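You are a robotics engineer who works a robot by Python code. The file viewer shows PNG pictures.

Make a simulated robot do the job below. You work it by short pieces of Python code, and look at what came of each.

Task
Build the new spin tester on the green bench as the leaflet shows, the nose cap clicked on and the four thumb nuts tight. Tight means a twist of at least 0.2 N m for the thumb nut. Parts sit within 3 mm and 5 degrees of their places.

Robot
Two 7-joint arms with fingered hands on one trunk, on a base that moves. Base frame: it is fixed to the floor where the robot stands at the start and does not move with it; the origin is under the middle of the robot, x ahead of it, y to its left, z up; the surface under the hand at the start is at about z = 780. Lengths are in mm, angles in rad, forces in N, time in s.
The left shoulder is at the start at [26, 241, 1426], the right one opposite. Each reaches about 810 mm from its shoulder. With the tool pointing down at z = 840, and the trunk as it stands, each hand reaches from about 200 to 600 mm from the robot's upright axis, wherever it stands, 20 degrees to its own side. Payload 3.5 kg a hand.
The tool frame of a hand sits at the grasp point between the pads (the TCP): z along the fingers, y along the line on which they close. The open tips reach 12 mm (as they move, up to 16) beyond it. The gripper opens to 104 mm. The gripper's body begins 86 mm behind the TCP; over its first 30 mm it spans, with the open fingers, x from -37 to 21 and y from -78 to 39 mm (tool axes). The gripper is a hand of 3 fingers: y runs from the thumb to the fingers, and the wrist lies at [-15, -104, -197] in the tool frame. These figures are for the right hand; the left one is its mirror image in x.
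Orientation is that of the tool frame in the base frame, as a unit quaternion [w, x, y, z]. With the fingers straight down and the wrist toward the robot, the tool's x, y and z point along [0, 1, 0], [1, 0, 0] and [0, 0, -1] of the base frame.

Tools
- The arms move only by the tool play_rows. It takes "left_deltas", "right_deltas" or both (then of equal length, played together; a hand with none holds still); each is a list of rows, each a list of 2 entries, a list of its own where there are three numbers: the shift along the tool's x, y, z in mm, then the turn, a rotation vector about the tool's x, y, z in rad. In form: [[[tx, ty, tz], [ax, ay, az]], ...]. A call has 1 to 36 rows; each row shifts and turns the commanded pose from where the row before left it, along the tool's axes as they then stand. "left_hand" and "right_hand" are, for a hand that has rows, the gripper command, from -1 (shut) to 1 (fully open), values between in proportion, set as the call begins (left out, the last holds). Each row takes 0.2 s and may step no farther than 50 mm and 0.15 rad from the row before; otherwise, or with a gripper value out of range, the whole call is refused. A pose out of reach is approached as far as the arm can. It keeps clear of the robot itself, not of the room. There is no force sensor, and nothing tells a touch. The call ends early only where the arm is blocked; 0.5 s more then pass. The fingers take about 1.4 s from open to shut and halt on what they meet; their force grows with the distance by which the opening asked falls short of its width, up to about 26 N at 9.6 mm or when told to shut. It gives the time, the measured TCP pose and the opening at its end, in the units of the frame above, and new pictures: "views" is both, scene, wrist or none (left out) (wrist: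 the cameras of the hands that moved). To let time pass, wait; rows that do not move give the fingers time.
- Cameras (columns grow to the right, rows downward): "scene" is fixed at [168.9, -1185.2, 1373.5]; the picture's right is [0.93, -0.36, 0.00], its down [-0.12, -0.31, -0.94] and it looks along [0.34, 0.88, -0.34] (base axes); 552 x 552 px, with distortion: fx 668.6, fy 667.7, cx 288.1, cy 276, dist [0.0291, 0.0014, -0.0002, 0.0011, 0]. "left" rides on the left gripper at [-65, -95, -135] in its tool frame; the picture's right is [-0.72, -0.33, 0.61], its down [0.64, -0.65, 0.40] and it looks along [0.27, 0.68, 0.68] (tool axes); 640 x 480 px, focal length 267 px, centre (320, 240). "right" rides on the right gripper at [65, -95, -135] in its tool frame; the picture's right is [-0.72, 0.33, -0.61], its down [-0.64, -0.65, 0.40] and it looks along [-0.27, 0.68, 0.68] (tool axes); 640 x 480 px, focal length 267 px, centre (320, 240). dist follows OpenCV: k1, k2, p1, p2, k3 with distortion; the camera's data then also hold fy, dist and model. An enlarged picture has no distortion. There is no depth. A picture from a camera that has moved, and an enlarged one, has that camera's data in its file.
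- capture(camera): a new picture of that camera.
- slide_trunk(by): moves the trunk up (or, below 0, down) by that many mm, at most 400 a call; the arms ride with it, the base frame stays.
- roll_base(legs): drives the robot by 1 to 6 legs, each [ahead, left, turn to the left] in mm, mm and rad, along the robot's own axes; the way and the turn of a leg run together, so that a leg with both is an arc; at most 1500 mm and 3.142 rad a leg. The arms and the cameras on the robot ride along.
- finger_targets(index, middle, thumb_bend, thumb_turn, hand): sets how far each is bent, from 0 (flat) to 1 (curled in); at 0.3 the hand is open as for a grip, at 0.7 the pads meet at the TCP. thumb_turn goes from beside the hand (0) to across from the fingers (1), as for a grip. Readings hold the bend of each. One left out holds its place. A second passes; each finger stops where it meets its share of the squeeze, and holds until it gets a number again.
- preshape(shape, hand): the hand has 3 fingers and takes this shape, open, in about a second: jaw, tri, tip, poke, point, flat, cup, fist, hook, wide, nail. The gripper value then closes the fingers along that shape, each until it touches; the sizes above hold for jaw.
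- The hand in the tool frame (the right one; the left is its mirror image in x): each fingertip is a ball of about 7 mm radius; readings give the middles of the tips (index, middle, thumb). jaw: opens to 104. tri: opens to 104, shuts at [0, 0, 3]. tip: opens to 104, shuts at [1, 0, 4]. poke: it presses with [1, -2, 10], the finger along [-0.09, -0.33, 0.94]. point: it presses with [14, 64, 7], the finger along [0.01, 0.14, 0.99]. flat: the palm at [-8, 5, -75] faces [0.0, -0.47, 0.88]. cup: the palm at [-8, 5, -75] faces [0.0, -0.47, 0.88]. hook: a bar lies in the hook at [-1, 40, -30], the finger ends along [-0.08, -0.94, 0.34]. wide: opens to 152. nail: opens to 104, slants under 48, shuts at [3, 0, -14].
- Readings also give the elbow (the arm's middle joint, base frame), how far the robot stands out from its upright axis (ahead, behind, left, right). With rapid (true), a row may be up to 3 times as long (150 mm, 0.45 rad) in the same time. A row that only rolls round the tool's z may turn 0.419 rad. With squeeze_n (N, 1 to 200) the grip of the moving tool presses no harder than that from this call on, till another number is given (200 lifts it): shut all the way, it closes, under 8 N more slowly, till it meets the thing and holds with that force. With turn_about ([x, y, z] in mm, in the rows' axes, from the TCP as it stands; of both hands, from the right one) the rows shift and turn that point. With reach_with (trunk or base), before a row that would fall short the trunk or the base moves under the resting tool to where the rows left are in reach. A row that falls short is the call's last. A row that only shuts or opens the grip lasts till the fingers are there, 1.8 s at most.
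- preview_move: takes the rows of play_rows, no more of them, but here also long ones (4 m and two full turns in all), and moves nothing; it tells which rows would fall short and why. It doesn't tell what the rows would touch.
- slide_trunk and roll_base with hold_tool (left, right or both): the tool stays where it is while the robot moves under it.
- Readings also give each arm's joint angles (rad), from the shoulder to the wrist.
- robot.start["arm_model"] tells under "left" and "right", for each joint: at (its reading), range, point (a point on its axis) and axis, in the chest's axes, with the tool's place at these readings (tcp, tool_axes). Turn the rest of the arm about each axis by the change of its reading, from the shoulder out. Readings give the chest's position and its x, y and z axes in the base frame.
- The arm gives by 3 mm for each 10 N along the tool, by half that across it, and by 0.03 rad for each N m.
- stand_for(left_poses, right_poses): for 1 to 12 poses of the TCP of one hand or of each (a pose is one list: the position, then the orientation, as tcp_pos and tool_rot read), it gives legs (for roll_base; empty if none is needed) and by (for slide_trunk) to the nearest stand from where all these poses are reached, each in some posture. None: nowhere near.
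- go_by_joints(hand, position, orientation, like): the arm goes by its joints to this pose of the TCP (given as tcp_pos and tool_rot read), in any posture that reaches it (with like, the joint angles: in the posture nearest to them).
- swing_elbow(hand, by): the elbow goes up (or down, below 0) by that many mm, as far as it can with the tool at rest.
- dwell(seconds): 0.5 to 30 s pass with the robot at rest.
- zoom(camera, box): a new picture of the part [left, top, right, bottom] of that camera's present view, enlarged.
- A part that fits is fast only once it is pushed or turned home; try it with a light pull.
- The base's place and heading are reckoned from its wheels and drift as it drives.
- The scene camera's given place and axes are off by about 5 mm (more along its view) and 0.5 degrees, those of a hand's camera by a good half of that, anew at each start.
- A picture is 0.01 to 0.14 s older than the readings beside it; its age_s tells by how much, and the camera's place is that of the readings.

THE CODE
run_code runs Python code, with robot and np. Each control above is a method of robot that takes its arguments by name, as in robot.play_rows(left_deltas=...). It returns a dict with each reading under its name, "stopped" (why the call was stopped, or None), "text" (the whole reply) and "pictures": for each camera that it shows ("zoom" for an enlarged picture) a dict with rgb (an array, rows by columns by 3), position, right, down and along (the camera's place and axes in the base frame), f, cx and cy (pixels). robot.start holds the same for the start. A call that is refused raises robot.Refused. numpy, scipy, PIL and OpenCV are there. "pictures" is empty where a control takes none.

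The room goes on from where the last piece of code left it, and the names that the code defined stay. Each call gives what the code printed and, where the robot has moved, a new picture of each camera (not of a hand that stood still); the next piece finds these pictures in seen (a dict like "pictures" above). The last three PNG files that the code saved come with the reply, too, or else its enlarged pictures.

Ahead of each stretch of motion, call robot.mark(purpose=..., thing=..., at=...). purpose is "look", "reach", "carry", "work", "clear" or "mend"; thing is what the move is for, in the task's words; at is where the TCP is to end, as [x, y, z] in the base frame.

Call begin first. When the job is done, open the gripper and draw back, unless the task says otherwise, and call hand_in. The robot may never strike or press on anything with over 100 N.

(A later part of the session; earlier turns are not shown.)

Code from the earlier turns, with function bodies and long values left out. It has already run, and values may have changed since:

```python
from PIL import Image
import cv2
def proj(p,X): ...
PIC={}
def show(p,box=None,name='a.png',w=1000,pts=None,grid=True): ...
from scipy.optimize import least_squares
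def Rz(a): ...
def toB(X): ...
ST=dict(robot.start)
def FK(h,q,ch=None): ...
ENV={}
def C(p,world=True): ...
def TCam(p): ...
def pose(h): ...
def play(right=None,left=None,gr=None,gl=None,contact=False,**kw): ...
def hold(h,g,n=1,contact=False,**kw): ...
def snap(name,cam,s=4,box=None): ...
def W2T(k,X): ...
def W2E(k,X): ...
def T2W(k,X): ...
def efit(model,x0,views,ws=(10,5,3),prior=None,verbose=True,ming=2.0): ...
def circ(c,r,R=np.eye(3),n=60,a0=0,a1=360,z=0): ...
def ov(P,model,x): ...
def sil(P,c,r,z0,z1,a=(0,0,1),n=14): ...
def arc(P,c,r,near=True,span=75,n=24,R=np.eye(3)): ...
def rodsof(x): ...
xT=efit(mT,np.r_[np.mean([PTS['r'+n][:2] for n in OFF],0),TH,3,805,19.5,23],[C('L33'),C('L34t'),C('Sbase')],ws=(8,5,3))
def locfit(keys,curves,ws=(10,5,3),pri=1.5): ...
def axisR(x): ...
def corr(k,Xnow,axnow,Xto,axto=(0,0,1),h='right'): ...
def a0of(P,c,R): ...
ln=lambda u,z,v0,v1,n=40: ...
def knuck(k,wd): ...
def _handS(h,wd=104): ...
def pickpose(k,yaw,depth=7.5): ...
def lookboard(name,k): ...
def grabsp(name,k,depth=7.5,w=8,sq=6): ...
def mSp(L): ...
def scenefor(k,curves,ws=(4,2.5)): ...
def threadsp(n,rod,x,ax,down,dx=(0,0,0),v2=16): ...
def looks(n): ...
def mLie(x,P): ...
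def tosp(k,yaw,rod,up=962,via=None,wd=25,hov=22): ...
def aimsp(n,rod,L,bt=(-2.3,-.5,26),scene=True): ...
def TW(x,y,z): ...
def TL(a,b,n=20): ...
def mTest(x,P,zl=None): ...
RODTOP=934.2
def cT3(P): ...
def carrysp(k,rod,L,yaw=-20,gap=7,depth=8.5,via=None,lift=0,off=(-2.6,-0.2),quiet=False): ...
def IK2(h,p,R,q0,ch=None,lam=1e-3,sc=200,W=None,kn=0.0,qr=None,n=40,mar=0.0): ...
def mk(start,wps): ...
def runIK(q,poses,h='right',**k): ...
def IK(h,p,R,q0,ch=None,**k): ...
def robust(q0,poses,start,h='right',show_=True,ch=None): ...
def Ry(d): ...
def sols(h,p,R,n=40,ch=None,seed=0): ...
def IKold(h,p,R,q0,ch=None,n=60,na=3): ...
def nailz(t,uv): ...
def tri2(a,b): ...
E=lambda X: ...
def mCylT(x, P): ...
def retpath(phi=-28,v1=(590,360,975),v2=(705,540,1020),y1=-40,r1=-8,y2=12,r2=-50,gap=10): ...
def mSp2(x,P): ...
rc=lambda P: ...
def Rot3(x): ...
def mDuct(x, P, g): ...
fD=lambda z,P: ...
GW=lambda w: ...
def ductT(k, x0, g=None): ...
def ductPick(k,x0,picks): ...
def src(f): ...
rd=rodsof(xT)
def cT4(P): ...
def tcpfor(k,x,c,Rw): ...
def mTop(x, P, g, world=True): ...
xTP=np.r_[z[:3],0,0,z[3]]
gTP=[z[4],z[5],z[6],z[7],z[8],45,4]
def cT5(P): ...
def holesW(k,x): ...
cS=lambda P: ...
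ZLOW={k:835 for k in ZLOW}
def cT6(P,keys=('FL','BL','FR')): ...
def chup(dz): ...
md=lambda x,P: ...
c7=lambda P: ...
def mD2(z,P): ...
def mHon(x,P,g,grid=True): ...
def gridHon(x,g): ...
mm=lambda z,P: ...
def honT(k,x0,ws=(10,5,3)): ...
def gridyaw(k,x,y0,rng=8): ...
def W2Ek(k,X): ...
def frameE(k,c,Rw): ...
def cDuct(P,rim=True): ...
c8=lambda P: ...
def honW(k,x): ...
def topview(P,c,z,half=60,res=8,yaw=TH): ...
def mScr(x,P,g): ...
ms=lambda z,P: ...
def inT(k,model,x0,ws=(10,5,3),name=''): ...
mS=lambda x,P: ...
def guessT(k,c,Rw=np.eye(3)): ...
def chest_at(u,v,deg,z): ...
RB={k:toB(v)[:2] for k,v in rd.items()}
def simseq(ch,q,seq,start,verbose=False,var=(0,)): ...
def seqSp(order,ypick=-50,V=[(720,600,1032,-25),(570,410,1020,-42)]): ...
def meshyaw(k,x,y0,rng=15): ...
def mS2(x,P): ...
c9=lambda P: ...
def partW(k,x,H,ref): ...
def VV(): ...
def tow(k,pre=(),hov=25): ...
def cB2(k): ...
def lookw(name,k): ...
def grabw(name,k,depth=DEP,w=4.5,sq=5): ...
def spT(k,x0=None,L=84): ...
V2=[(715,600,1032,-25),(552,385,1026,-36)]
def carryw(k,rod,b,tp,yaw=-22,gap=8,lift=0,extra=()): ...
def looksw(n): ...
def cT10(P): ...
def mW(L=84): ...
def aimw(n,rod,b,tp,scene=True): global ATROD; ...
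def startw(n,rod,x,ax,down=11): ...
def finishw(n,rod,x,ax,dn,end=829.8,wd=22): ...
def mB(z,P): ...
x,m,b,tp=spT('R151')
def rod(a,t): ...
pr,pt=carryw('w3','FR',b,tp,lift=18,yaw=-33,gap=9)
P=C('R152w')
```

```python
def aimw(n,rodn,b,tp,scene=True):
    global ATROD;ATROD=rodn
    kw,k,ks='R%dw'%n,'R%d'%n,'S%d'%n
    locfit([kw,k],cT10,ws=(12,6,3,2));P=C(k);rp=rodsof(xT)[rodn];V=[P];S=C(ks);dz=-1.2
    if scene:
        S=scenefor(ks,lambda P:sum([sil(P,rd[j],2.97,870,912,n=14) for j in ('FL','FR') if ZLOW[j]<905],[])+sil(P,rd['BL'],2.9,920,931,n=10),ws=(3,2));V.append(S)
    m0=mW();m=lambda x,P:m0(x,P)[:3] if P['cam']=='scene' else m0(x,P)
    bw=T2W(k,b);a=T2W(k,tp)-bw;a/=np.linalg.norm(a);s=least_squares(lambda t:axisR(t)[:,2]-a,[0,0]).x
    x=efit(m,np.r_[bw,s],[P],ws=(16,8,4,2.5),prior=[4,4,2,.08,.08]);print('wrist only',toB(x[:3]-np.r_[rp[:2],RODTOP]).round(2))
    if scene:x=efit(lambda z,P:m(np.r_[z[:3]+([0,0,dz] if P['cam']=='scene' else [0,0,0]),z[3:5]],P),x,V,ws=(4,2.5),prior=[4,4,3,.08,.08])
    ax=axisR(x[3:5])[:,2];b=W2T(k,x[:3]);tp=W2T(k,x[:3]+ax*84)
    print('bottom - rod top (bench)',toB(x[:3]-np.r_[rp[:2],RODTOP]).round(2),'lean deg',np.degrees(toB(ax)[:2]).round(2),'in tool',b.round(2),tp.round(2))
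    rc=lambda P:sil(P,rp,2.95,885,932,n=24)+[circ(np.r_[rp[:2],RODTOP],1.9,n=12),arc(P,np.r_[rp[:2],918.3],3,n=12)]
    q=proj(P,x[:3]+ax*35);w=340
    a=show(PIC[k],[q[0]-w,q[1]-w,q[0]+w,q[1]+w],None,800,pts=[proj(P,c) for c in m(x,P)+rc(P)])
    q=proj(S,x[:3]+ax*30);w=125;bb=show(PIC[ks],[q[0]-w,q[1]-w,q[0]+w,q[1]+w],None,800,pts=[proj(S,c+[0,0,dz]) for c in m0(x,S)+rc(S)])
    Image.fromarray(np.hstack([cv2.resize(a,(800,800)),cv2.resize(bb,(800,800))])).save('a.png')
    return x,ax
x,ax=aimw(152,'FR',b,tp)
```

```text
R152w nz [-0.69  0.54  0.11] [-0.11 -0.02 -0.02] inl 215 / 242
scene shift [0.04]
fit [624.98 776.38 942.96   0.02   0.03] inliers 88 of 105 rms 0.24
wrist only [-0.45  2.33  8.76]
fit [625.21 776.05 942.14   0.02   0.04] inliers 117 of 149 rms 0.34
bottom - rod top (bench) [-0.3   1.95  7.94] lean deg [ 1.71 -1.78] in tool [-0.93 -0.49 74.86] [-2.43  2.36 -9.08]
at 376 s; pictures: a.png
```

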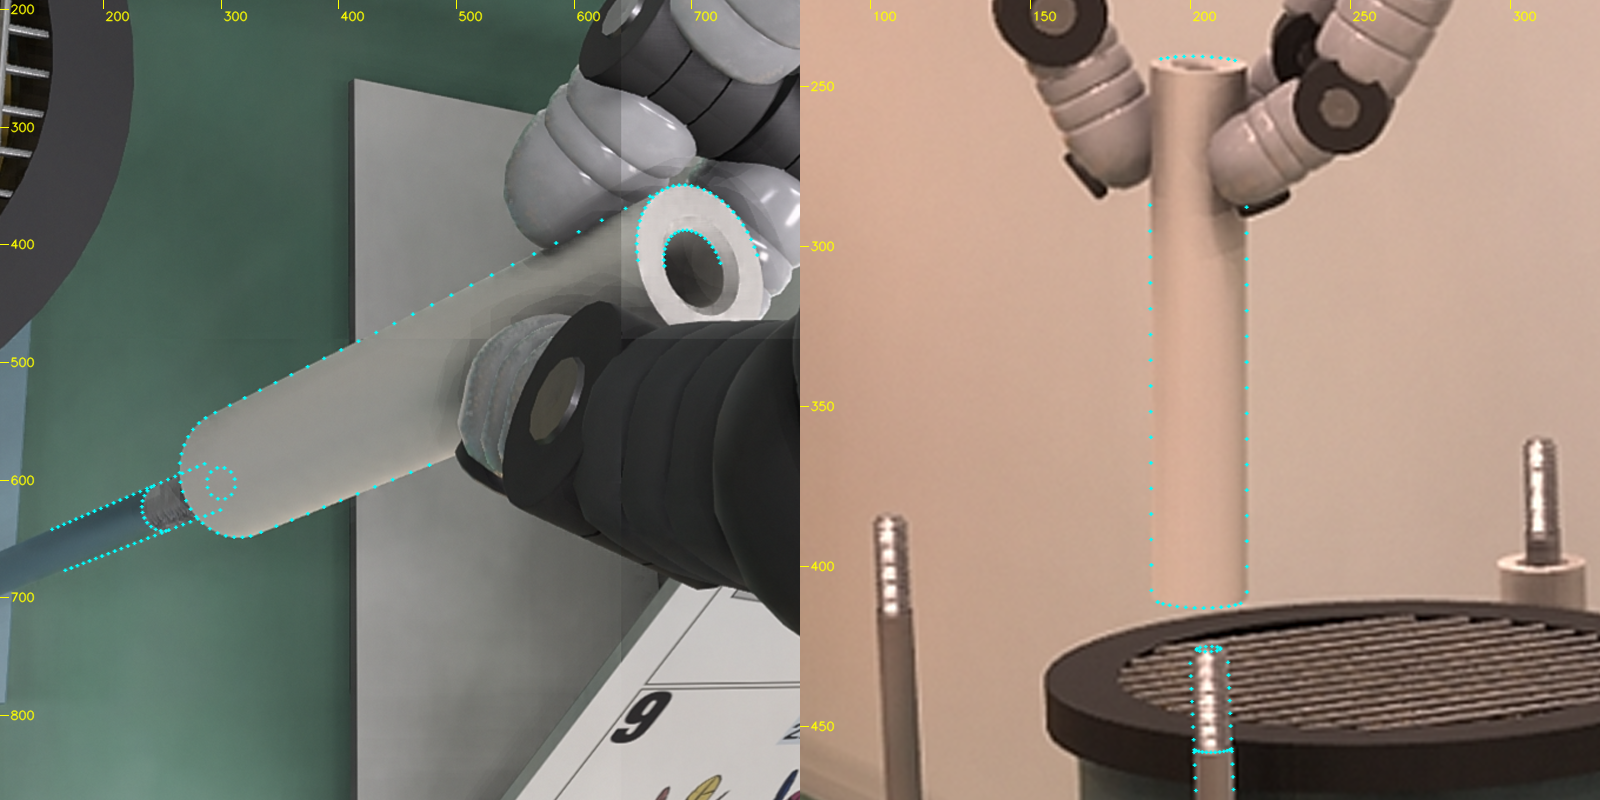

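```python
def threadw(n,rodn,x,ax,end=829.8,wd=21):
    dn=startw(n,rodn,x,ax);looksw(n+1);b,tp=W2T('R%d'%n,x[:3]),W2T('R%d'%n,x[:3]+ax*84)
    x,ax=aimw(n+1,rodn,b,tp);e=x[:3]-np.r_[rd[rodn][:2],RODTOP]
    if np.hypot(e[0],e[1])<1.6 and e[2]<-7.5:
        play(right=finishw(n+1,rodn,x,ax,dn,end=end,wd=wd))
        robot.mark(purpose='clear',thing='long white spacer',at=(pose('right')[0]+[0,0,60]).tolist())
        hold('right',GW(wd),1);ZLOW[rodn]=913;ENV['w'+rodn]=('c',RB[rodn],7.5,828,912.5)
    else:print('NOT ON')
threadw(152,'FR',x,ax)
snap('R154','right',4);show(PIC['R154'],box=[0,300,1800,1900],name='b.png')
```

```text
shift [-2.   0.  -5.5]
right meas-cmd [ 1.5 -0.9 -0.6] [-0.42 -0.04 -0.06]
right t 377.2 tcp [630.92 754.79 997.41] benchW [780.  621.5 997.4] yaw/tilt [-33.04  -1.98  -1.12] w 9.1 q [0.471, 0.665, -0.169, 1.73, 0.101, -1.714, 1.038] elbowB [ 464.  515. 1098.] tips [[6.0, 10.2, 3.3], [-11.7, 11.4, 4.1], [0.4, -11.1, 2.1]]
R153w nz [-1.14  1.63  1.41] [-0.19 -0.18 -0.02] inl 199 / 216
scene shift [0.03]
fit [626.39 774.7  925.36  -0.01  -0.  ] inliers 92 of 105 rms 0.24
wrist only [ 0.57  0.38 -8.84]
fit [626.72 774.27 924.38  -0.    -0.  ] inliers 133 of 149 rms 0.35
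bottom - rod top (bench) [ 0.79 -0.12 -9.82] lean deg [0.01 0.26] in tool [-1.02 -0.5  75.06] [-2.52  2.55 -8.87]
right clear: [('scr', 11, 'finger', 0), ('duct', 15, 'finger', 0), ('ductpl', 63, 'finger', 0)] 
right clear: [('scr', 11, 'finger', 0), ('duct', 16, 'finger', 0), ('ductpl', 63, 'finger', 0)] 
right meas-cmd [-0.6 -0.1 -0.8] [-0.14 -0.03 -0.  ]
right t 379.1 tcp [630.05 754.59 902.42] benchW [779.1 621.5 902.4] yaw/tilt [-33.04  -2.03  -1.2 ] w 9.2 q [0.367, 0.593, -0.204, 1.552, 0.009, -1.461, 1.117] elbowB [ 439.  526. 1075.] tips [[6.0, 10.2, 3.3], [-11.7, 11.4, 4.1], [0.4, -11.1, 2.1]]
right meas-cmd [-0.3  0.2 -0.6] [-0.01 -0.03 -0.  ]
right t 380.4 tcp [629.95 754.67 902.22] benchW [779.  621.6 902.2] yaw/tilt [-33.04  -2.04  -1.2 ] w 21.1 q [0.365, 0.592, -0.204, 1.552, 0.009, -1.461, 1.117] elbowB [ 436.  525. 1073.] tips [[5.7, 16.7, 4.1], [-10.8, 18.3, 3.6], [-1.0, -17.8, 3.2]]
b.png origin 0 300 scale 0.5556
at 380 s; pictures: scene, right, a.png, b.png
```

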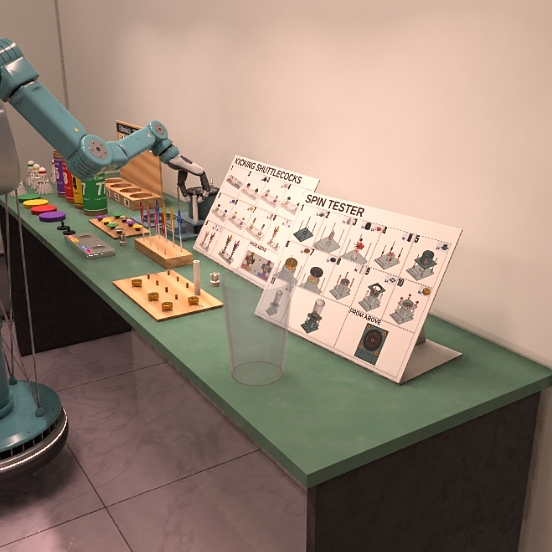

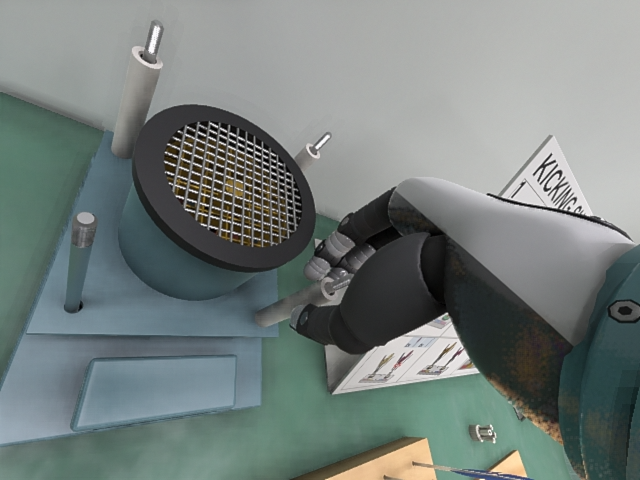

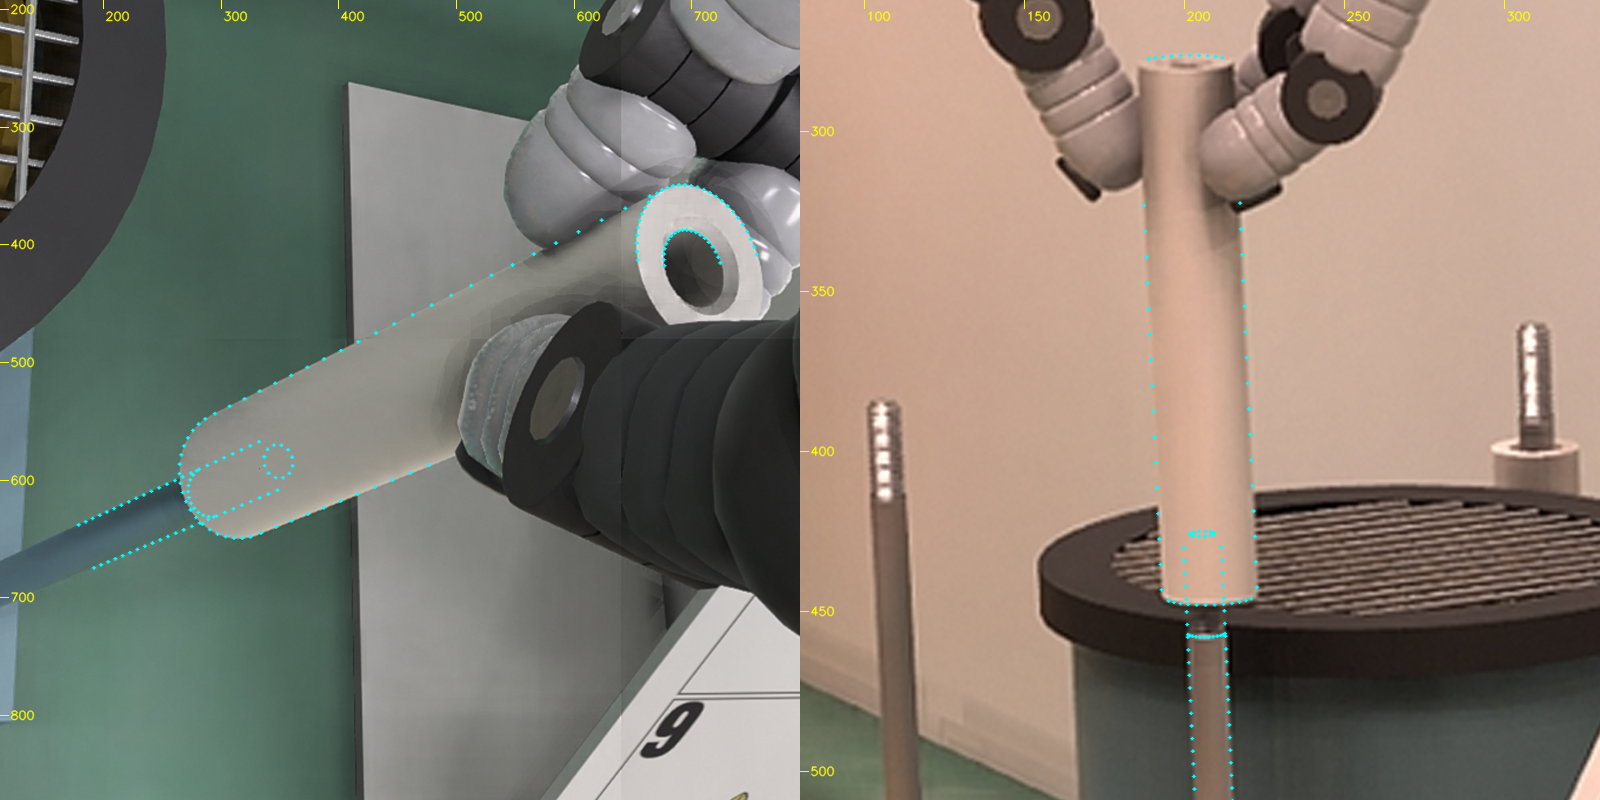

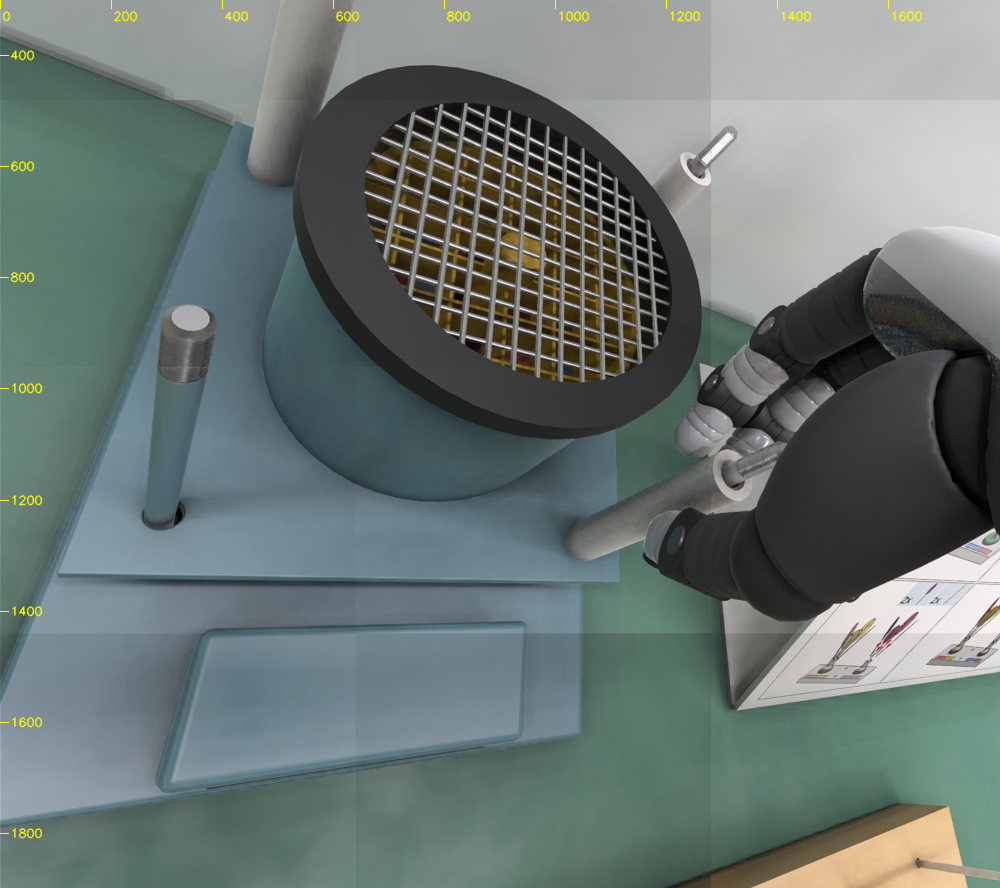

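```python
p,R=pose('right')
V2[0]=(700,570,1015,-31);V2[1]=(552,385,1010,-36)
pr,pg=tow('w4',pre=[(np.r_[p[:2],970],R,26)])
robot.mark(purpose='reach',thing='long white spacer',at=pg.tolist())
play(right=pr)
t=lookw('R155','w4')
```

```text
right clear: [('wFR', 7, 'finger', 1), ('scr', 11, 'finger', 0), ('rodFR', 12, 'finger', 2), ('w4', 12, 'finger', 41), ('duct', 16, 'finger', 0)] ('ikerr 0.1', 'q', [-0.59, 0.66, 1.12, 1.21, 0.9, -0.87, -0.06], 'elbow', [251.0, 390.0, 1121.0])
end [-0.55  0.66  1.08  1.13  0.91 -0.8  -0.11] err 0.2 margin [0.44 0.87 1.34 0.18 1.95 0.23 1.88] | j1 of variants [-0.55, -0.55, -0.55, -0.51] errs [0, 0, 0, 0] max j2 0.79
21
right meas-cmd [-1.1  0.2 -1. ] [ 0.24 -0.01  0.01]
right t 384.8 tcp [493.47 262.21 887.57] benchW [554.6 162.5 887.6] yaw/tilt [-35.99   0.07   0.18] w 21.1 q [-0.586, 0.654, 1.122, 1.21, 0.901, -0.871, -0.07] elbowB [ 252.  390. 1118.] tips [[5.7, 16.7, 4.1], [-11.1, 16.7, 3.7], [-1.0, -17.8, 3.2]]
R155 nz [-0.01  0.91  0.08] [ 0.   -0.02 -0.08] inl 52 / 77
w4 top in tool [-3.19  2.09 15.81] offset [ 0.05 -0.84 -0.1 ]
b.png origin 700 900 scale 0.9167
at 385 s; pictures: scene, right, b.png
```

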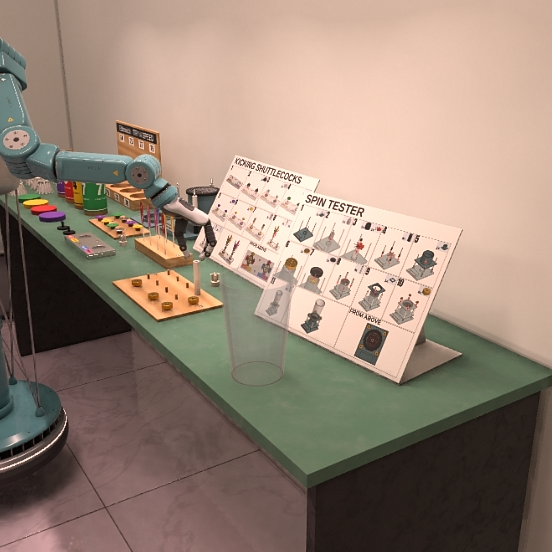

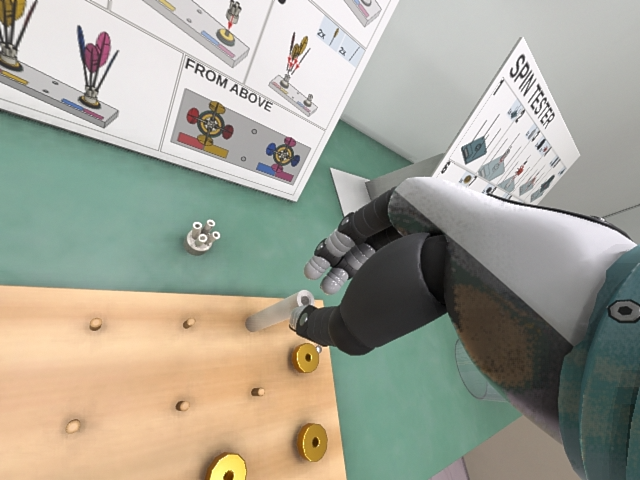

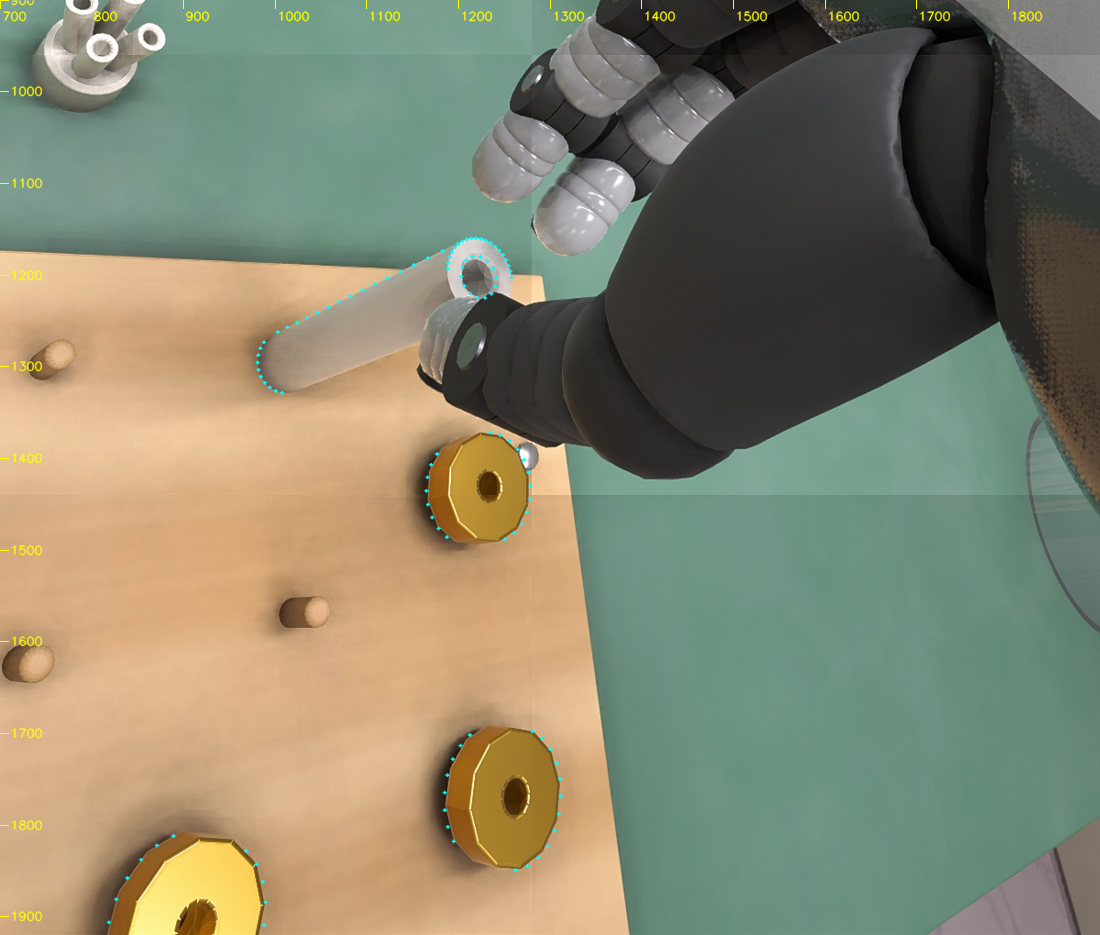

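```python
grabw('R155','w4')
snap('R156','right',6,[230,220,390,380]);x,m,b,tp=spT('R156')
show(PIC['R156'],name='b.png',pts=ov(TCam('R156'),m,x),w=800)
V2=[(700,585,1032,-14),(552,385,1026,-32)]
bb=b*.4+.6*np.array([-1.9,-0.6,b[2]]);tt=np.array([-2.4,2.0,tp[2]])
pr,pt=carryw('w4','FL',bb,tt,lift=18,yaw=20,gap=9)
```

```text
right meas-cmd [-0.   0.6  0.8] [ 0.25 -0.03 -0.01]
right t 386.0 tcp [493.95 261.45 863.63] benchW [554.9 161.7 863.6] yaw/tilt [-36.     0.06   0.11] w 21.1 q [-0.539, 0.656, 1.082, 1.127, 0.909, -0.812, -0.117] elbowB [ 261.  395. 1113.] tips [[5.7, 16.7, 4.1], [-11.1, 16.7, 3.7], [-1.0, -17.8, 3.2]]
right meas-cmd [-0.4  0.3  0.3] [ 0.12 -0.01 -0.01]
right t 387.4 tcp [493.95 261.45 863.63] benchW [554.9 161.7 863.6] yaw/tilt [-36.     0.06   0.11] w 9.1 q [-0.541, 0.656, 1.082, 1.127, 0.908, -0.812, -0.117] elbowB [ 256.  397. 1112.] tips [[5.2, 11.4, 3.4], [-11.4, 11.4, 4.0], [0.2, -11.5, 2.2]]
spacer bottom in tool [-2.78  1.28 75.04] top [-2.76  1.   -8.96]
b.png origin 0 0 scale 0.625
end [ 0.48  0.71 -0.42  1.56  0.54 -1.07  0.42] err 0.1 margin [0.41 0.9  1.31 0.17 1.95 0.42 2.03] | j1 of variants [0.48, 0.48, 0.48, 0.45] errs [0, 0, 0, 0] max j2 1.02
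right clear: [('scr', 10, 'finger', 94), ('duct', 16, 'finger', 94), ('pegw4', 62, 'finger', 0), ('rodBL', 69, 'finger', 94)] 
held clear [('feathers', (19, 30)), ('rodFL', (25, 71)), ('scr', (52, 69)), ('pegw4', (52, 0))]
25
every row is in reach
at 387 s; pictures: scene, right, b.png
```

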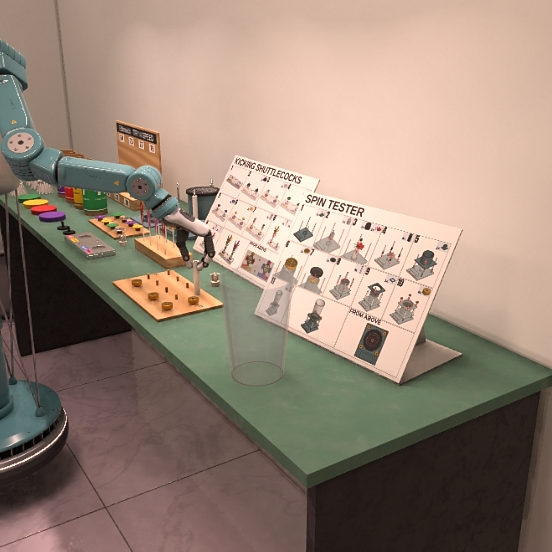

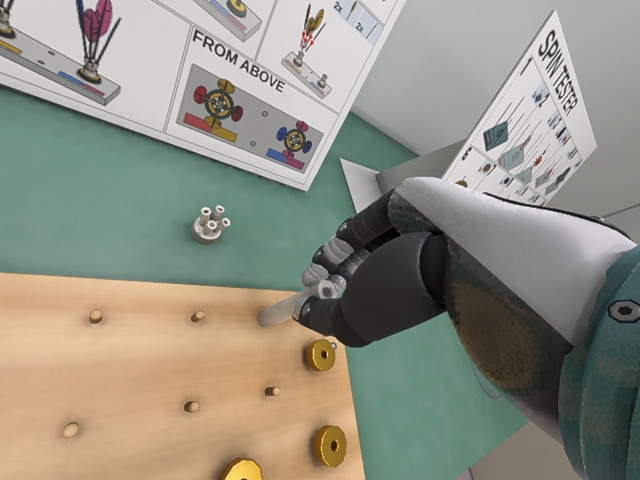

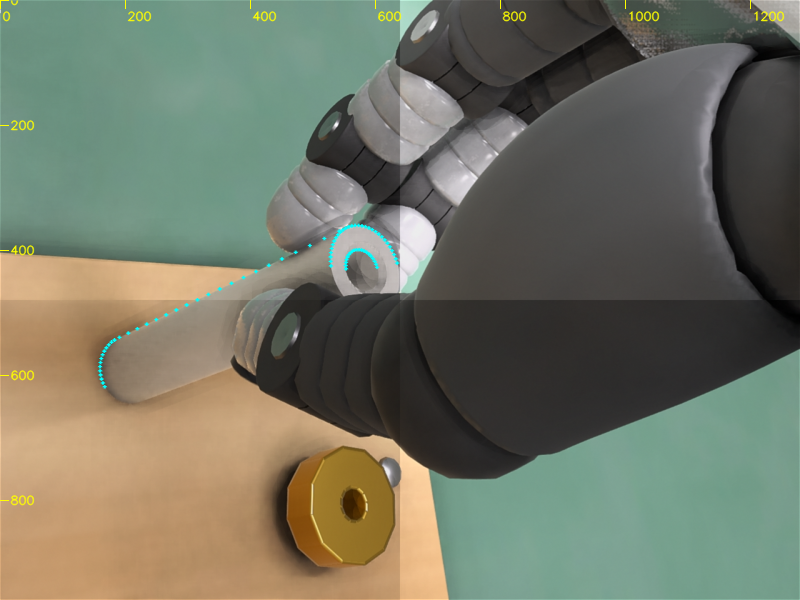

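```python
robot.mark(purpose='carry',thing='long white spacer',at=(pt-[0,0,113]).tolist())
play(right=pr)
looksw(157)
x,ax=aimw(157,'FL',bb,tt)
P=C('R157w');show(P,box=[0,500,1900,1920],name='b.png',pts=[proj(P,c) for c in cT10(P)],w=1200)
```

```text
right meas-cmd [ 2.5  0.8 -3. ] [-0.01  0.25 -0.31]
right t 392.9 tcp [ 610.02  872.15 1015.9 ] benchW [ 781.   740.7 1015.9] yaw/tilt [19.75 -1.08  0.  ] w 8.5 q [0.614, 0.777, -0.372, 1.709, 0.642, -1.328, 0.433] elbowB [ 492.  507. 1129.] tips [[6.1, 9.9, 2.7], [-10.4, 10.1, 3.1], [0.2, -11.5, 2.2]]
R157w nz [0.09 0.99 0.1 ] [-0.13 -0.04 -0.01] inl 233 / 266
scene shift [-0.]
fit [602.95 894.04 940.73   0.02   0.  ] inliers 88 of 105 rms 0.29
wrist only [2.67 1.97 6.53]
fit [603.5  894.06 939.68   0.02   0.01] inliers 123 of 149 rms 0.39
bottom - rod top (bench) [3.21 1.86 5.48] lean deg [ 0.26 -1.28] in tool [-0.7   0.71 76.42] [-2.76  1.9  -7.55]
b.png origin 0 500 scale 0.6316
at 393 s; pictures: scene, right, a.png, b.png
```

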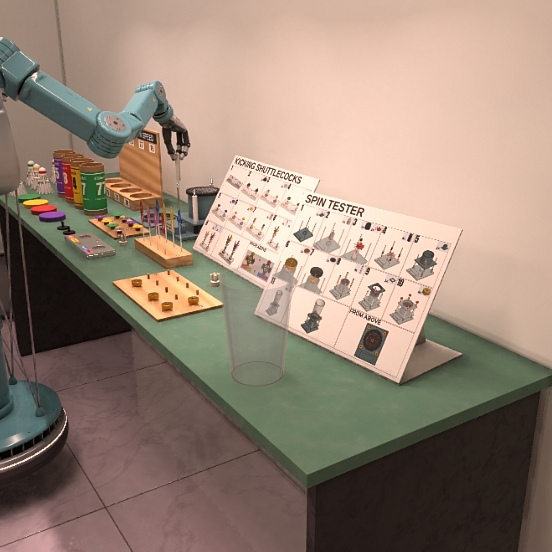

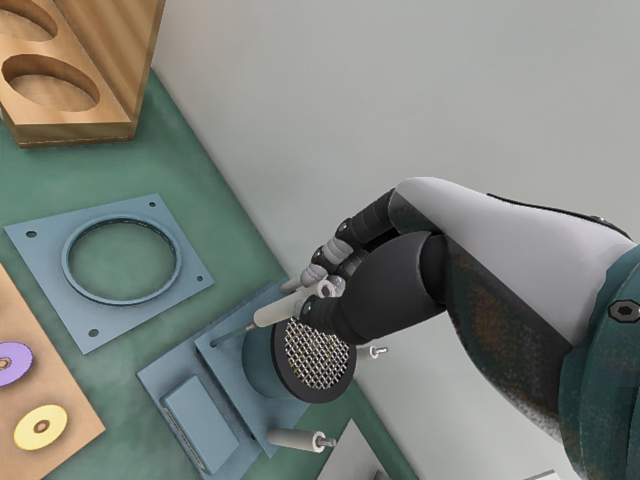

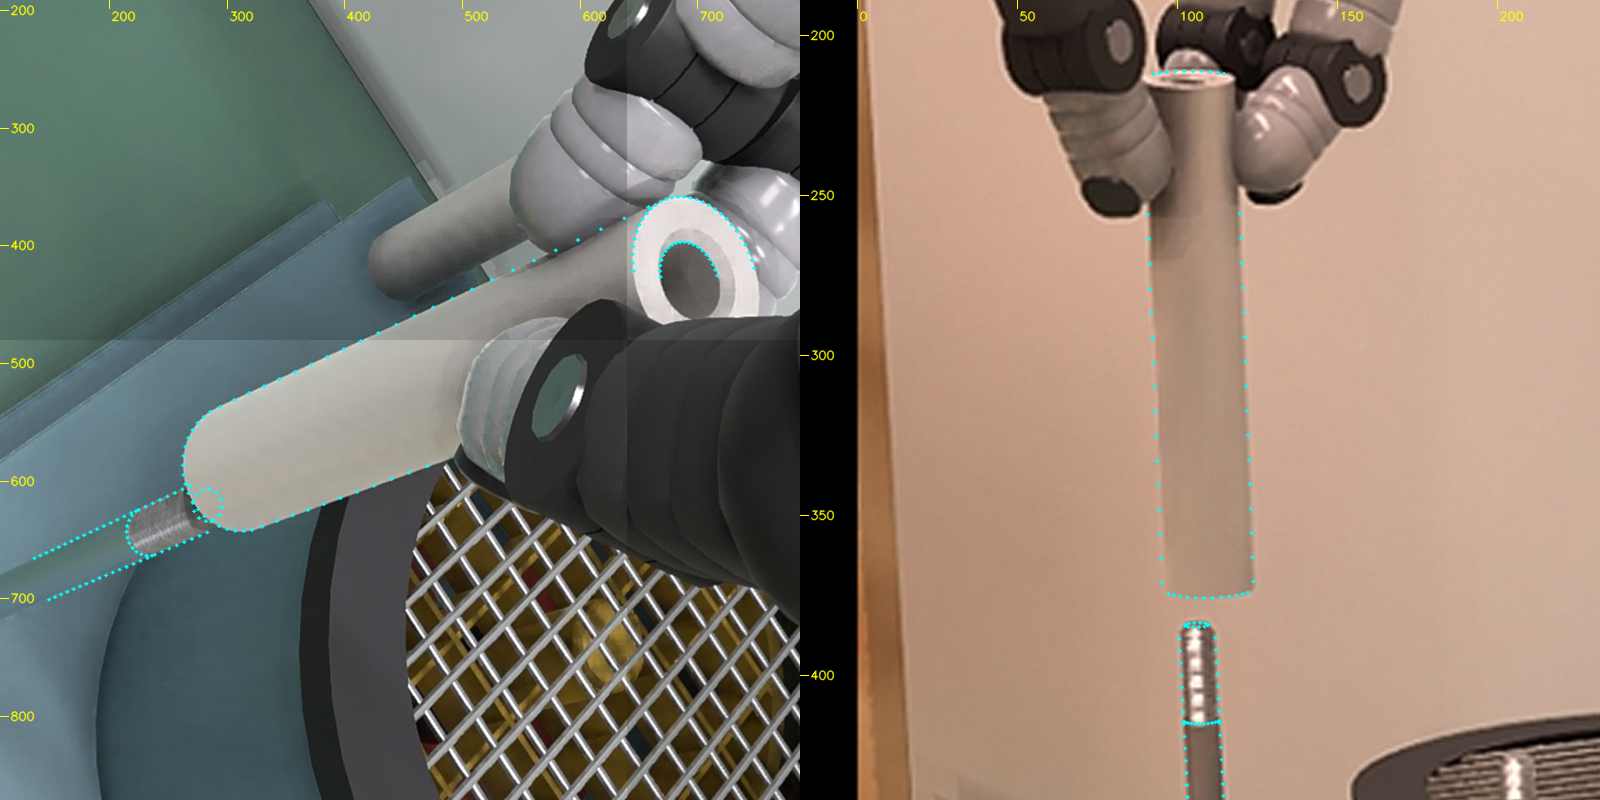

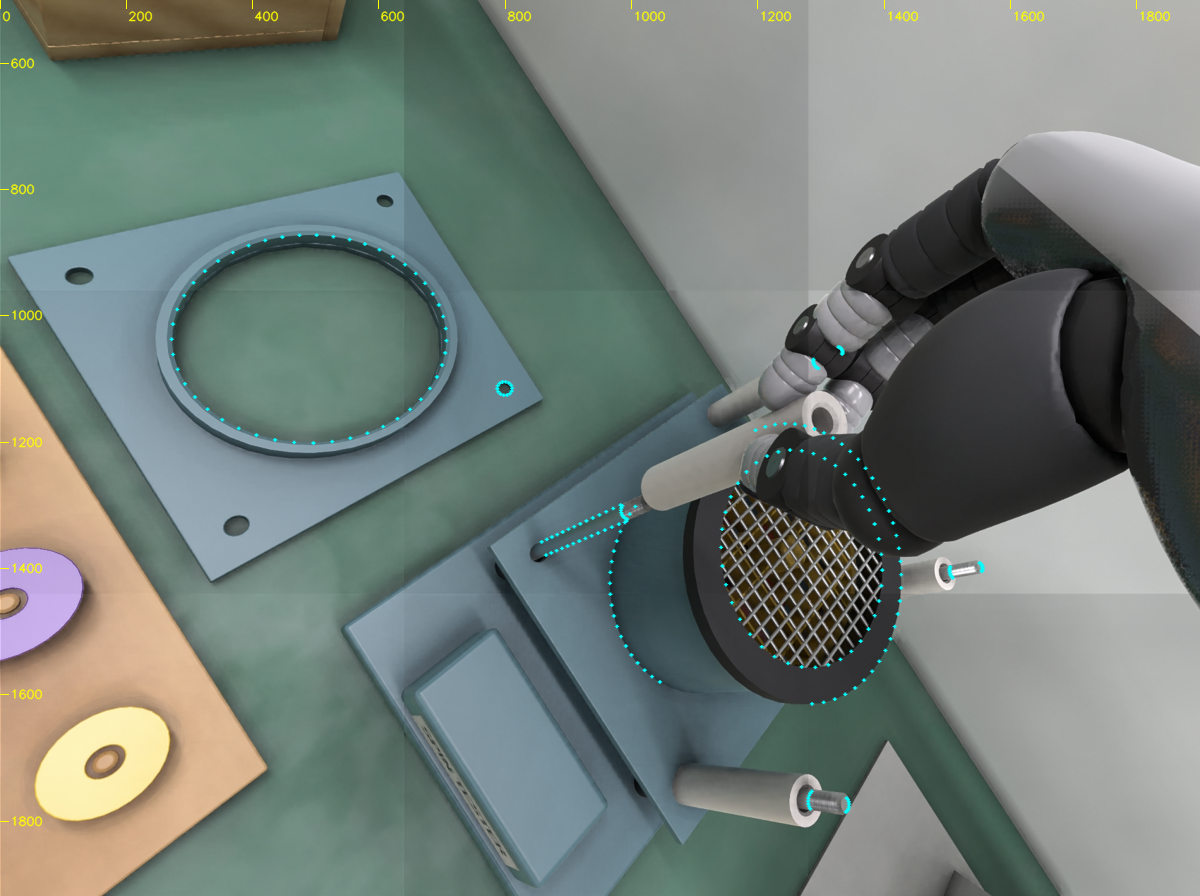

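```python
def startw(n,rodn,x,ax,down=11):
    rp=rodsof(xT)[rodn];g=x[2]-RODTOP
    p1,R1=corr('R%d'%n,x[:3],ax,np.r_[rp[:2],RODTOP+min(g-1,3.2)]);print('shift',(p1-pose('right')[0]).round(1))
    dn=W2E('R%d'%n,np.r_[rp[:2],800])-W2E('R%d'%n,np.r_[rp[:2],900]);dn=dn/100*.5+np.array([0,0,-.5])
    play(right=[(p1,R1),(p1+dn*1,R1),(p1+dn*4,R1),(p1+dn*8,R1),(p1+dn*(down+3.2),R1)]);return dn
threadw(157,'FL',x,ax)
snap('R159','right',4);show(PIC['R159'],name='b.png',w=1300)
```

```text
shift [-3.5 -0.8 -2.3]
right meas-cmd [ 0.4 -0.3 -0.7] [-0.18  0.03 -0.05]
right t 394.3 tcp [606.73 871.22 999.04] benchW [777.6 740.4 999. ] yaw/tilt [19.75 -0.79 -1.35] w 8.7 q [0.586, 0.768, -0.391, 1.71, 0.602, -1.307, 0.442] elbowB [ 486.  505. 1122.] tips [[6.1, 9.9, 2.7], [-10.8, 11.9, 3.4], [0.1, -10.6, 2.8]]
R158w nz [-1.77  0.72  0.16] [-0.13 -0.31  0.05] inl 210 / 238
scene shift [-0.]
fit [598.94 891.41 924.64  -0.     0.  ] inliers 83 of 105 rms 0.23
wrist only [-1.82  0.28 -9.56]
fit [599.52 891.4  923.55  -0.     0.01] inliers 110 of 149 rms 0.45
bottom - rod top (bench) [ -1.25   0.13 -10.65] lean deg [0.38 0.05] in tool [-0.2   0.39 76.35] [-2.73  2.35 -7.59]
right clear: [('scr', 7, 'finger', 0), ('duct', 12, 'finger', 0), ('ductpl', 66, 'finger', 0)] 
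right clear: [('scr', 7, 'finger', 0), ('duct', 13, 'finger', 0), ('ductpl', 66, 'finger', 0)] 
right meas-cmd [ 0.8 -0.1  0.3] [-0.04  0.03  0.05]
right t 396.0 tcp [607.72 871.23 905.46] benchW [778.6 740.2 905.5] yaw/tilt [19.78 -0.76 -1.36] w 8.7 q [0.478, 0.691, -0.433, 1.532, 0.501, -1.061, 0.417] elbowB [ 463.  517. 1094.] tips [[6.1, 9.9, 2.7], [-11.7, 9.4, 4.2], [0.1, -10.6, 2.8]]
right meas-cmd [ 0.3 -0.2  0.4] [ 0.04 -0.01  0.01]
right t 397.3 tcp [607.84 871.17 905.61] benchW [778.7 740.2 905.6] yaw/tilt [19.78 -0.77 -1.35] w 20.6 q [0.478, 0.691, -0.433, 1.532, 0.501, -1.063, 0.419] elbowB [ 463.  516. 1094.] tips [[5.4, 16.5, 4.1], [-10.6, 17.5, 4.1], [0.2, -17.6, 2.9]]
b.png origin 0 0 scale 0.5078
at 397 s; pictures: scene, right, a.png, b.png
```

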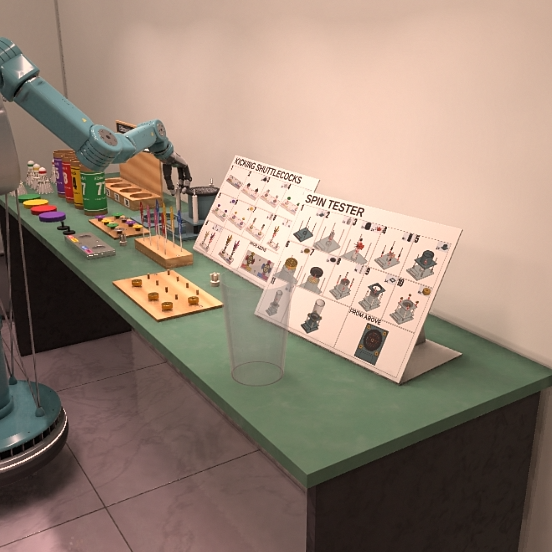

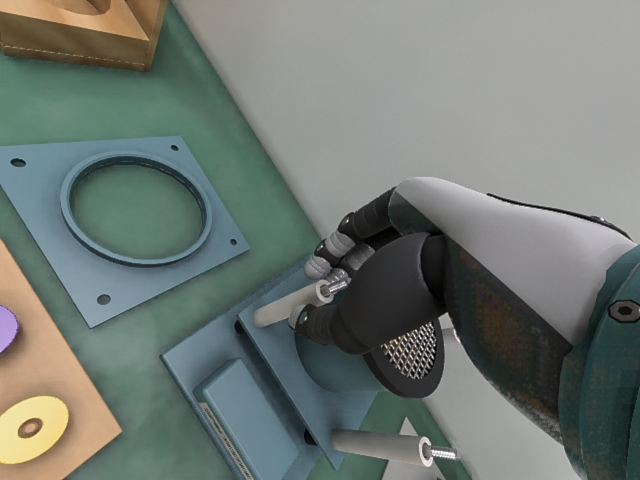

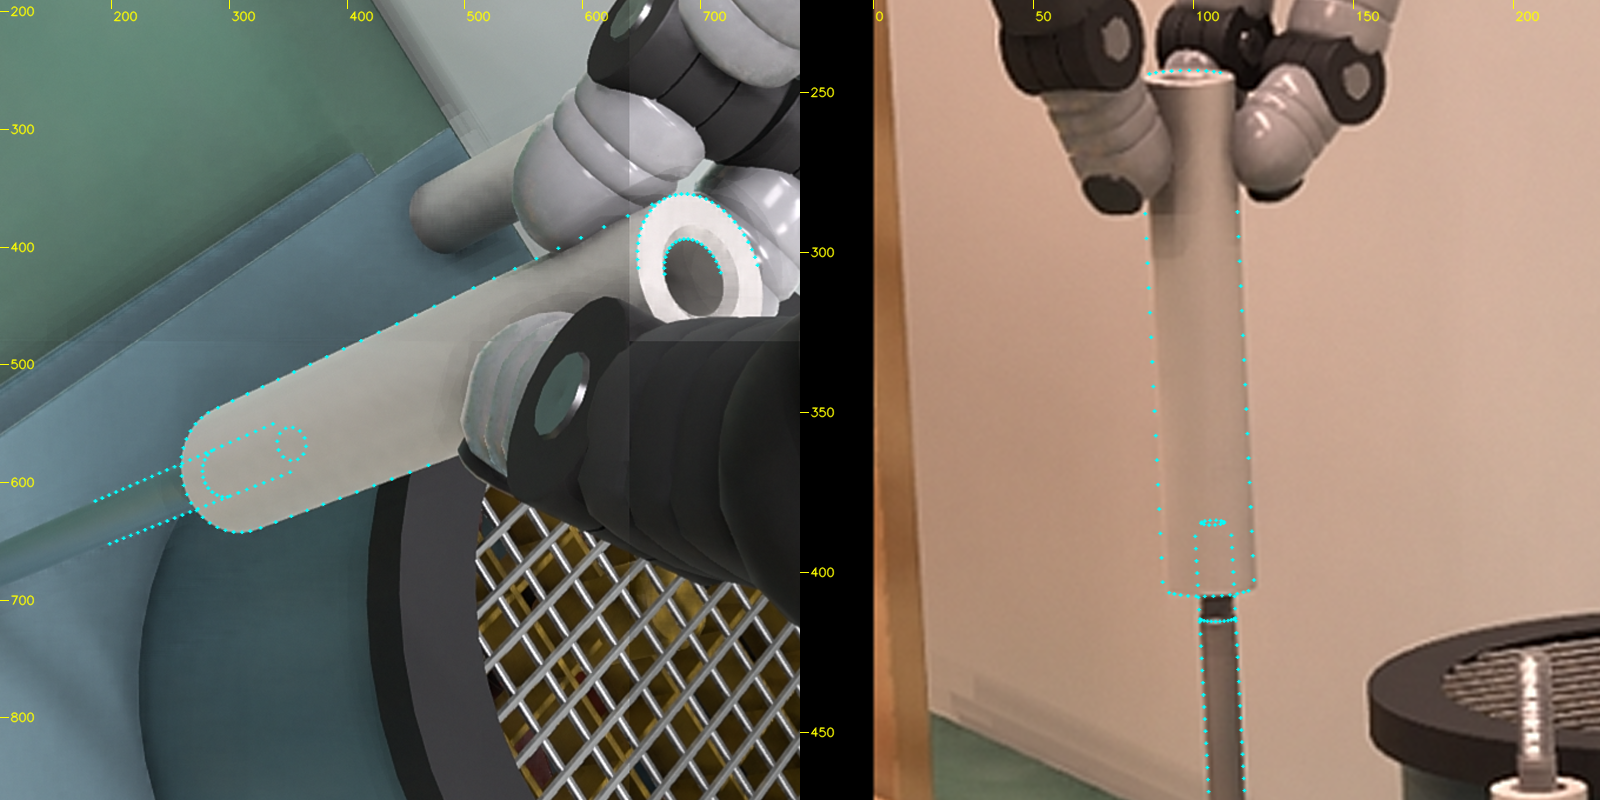

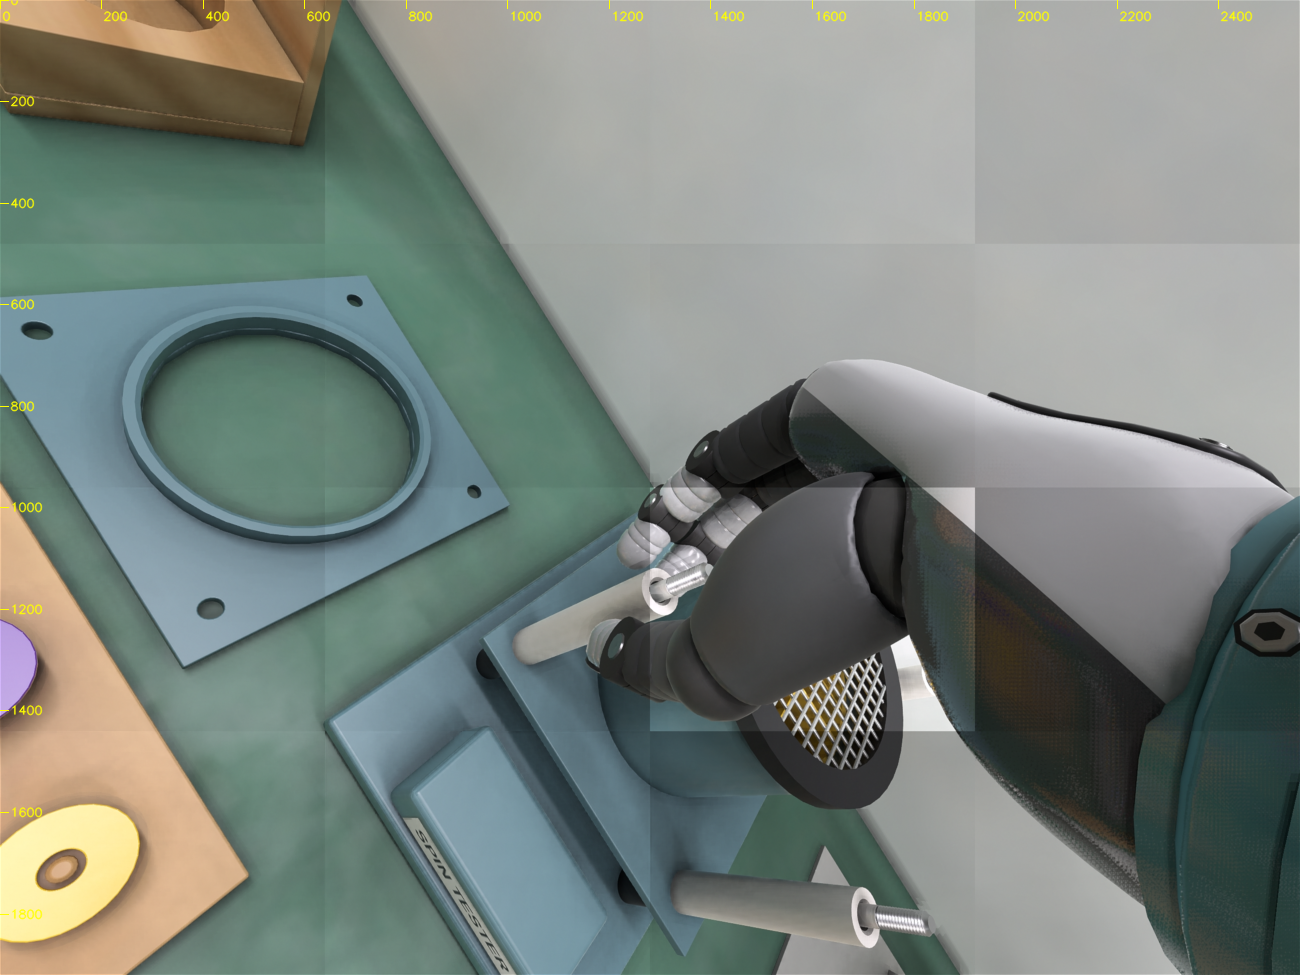

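```python
ATROD='FL'
def cTP(P):
    t=mTop(xTP,P,gTP);return [c for c in t[3:7]+[t[1]] if (((c-P['position'])@P['along'])>15).all()]
locfit(['R159'],lambda P:cTP(P)+[arc(P,np.r_[rd['FR'][:2],918.3],2.97,span=55,n=8),arc(P,np.r_[rd['FR'][:2],RODTOP],1.97,near=False,span=70,n=8)]+cDuct(P,rim=False)[:1],ws=(10,5,2.5))
def mT2(z,P):
    c=z[:3];Ro,Ri,H,rb,Rc=z[4:9];a0=a0of(P,c,np.eye(3));R_=Rz(z[3])
    out=[circ(c+[0,0,H],Ro,n=30,a0=a0-70,a1=a0+70),circ(c+[0,0,H],Ro,n=30,a0=a0+120,a1=a0+240),circ(c+[0,0,H],Rc,n=30,a0=a0-50,a1=a0+50),circ(c,Ro,n=24,a0=a0-50,a1=a0+50),circ(c+[0,0,H-1.2],Ri,n=20,a0=a0+130,a1=a0+230),circ(c-[0,0,4],rb,n=20,a0=a0+140,a1=a0+220)]
    for sx,sy in ((1,1),(1,-1),(-1,1),(-1,-1)):out.append(circ(c+R_@[60*sx,60*sy,0],3.8,n=14))
    return out
z=efit(mT2,np.r_[xTP[:3],xTP[5],55,51,8,49,52],[C('R159'),C('R157w'),C('R109')],ws=(6,3,2));print(toB(z[:3]))
P=C('R159');show(P,box=[200,560,900,1120],name='b.png',pts=ov(P,mT2,z),w=1400)
```

```text
R159 nz [-0.95  0.14 -0.24] [ 0.01 -0.08  0.01] inl 103 / 114
fit [ 557.39 1022.32  784.44    0.21   54.93   52.82    7.55   48.98   51.77] inliers 233 of 630 rms 0.51
[766.49 876.54 784.44]
b.png origin 200 560 scale 2.0
at 397 s; pictures: b.png
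```

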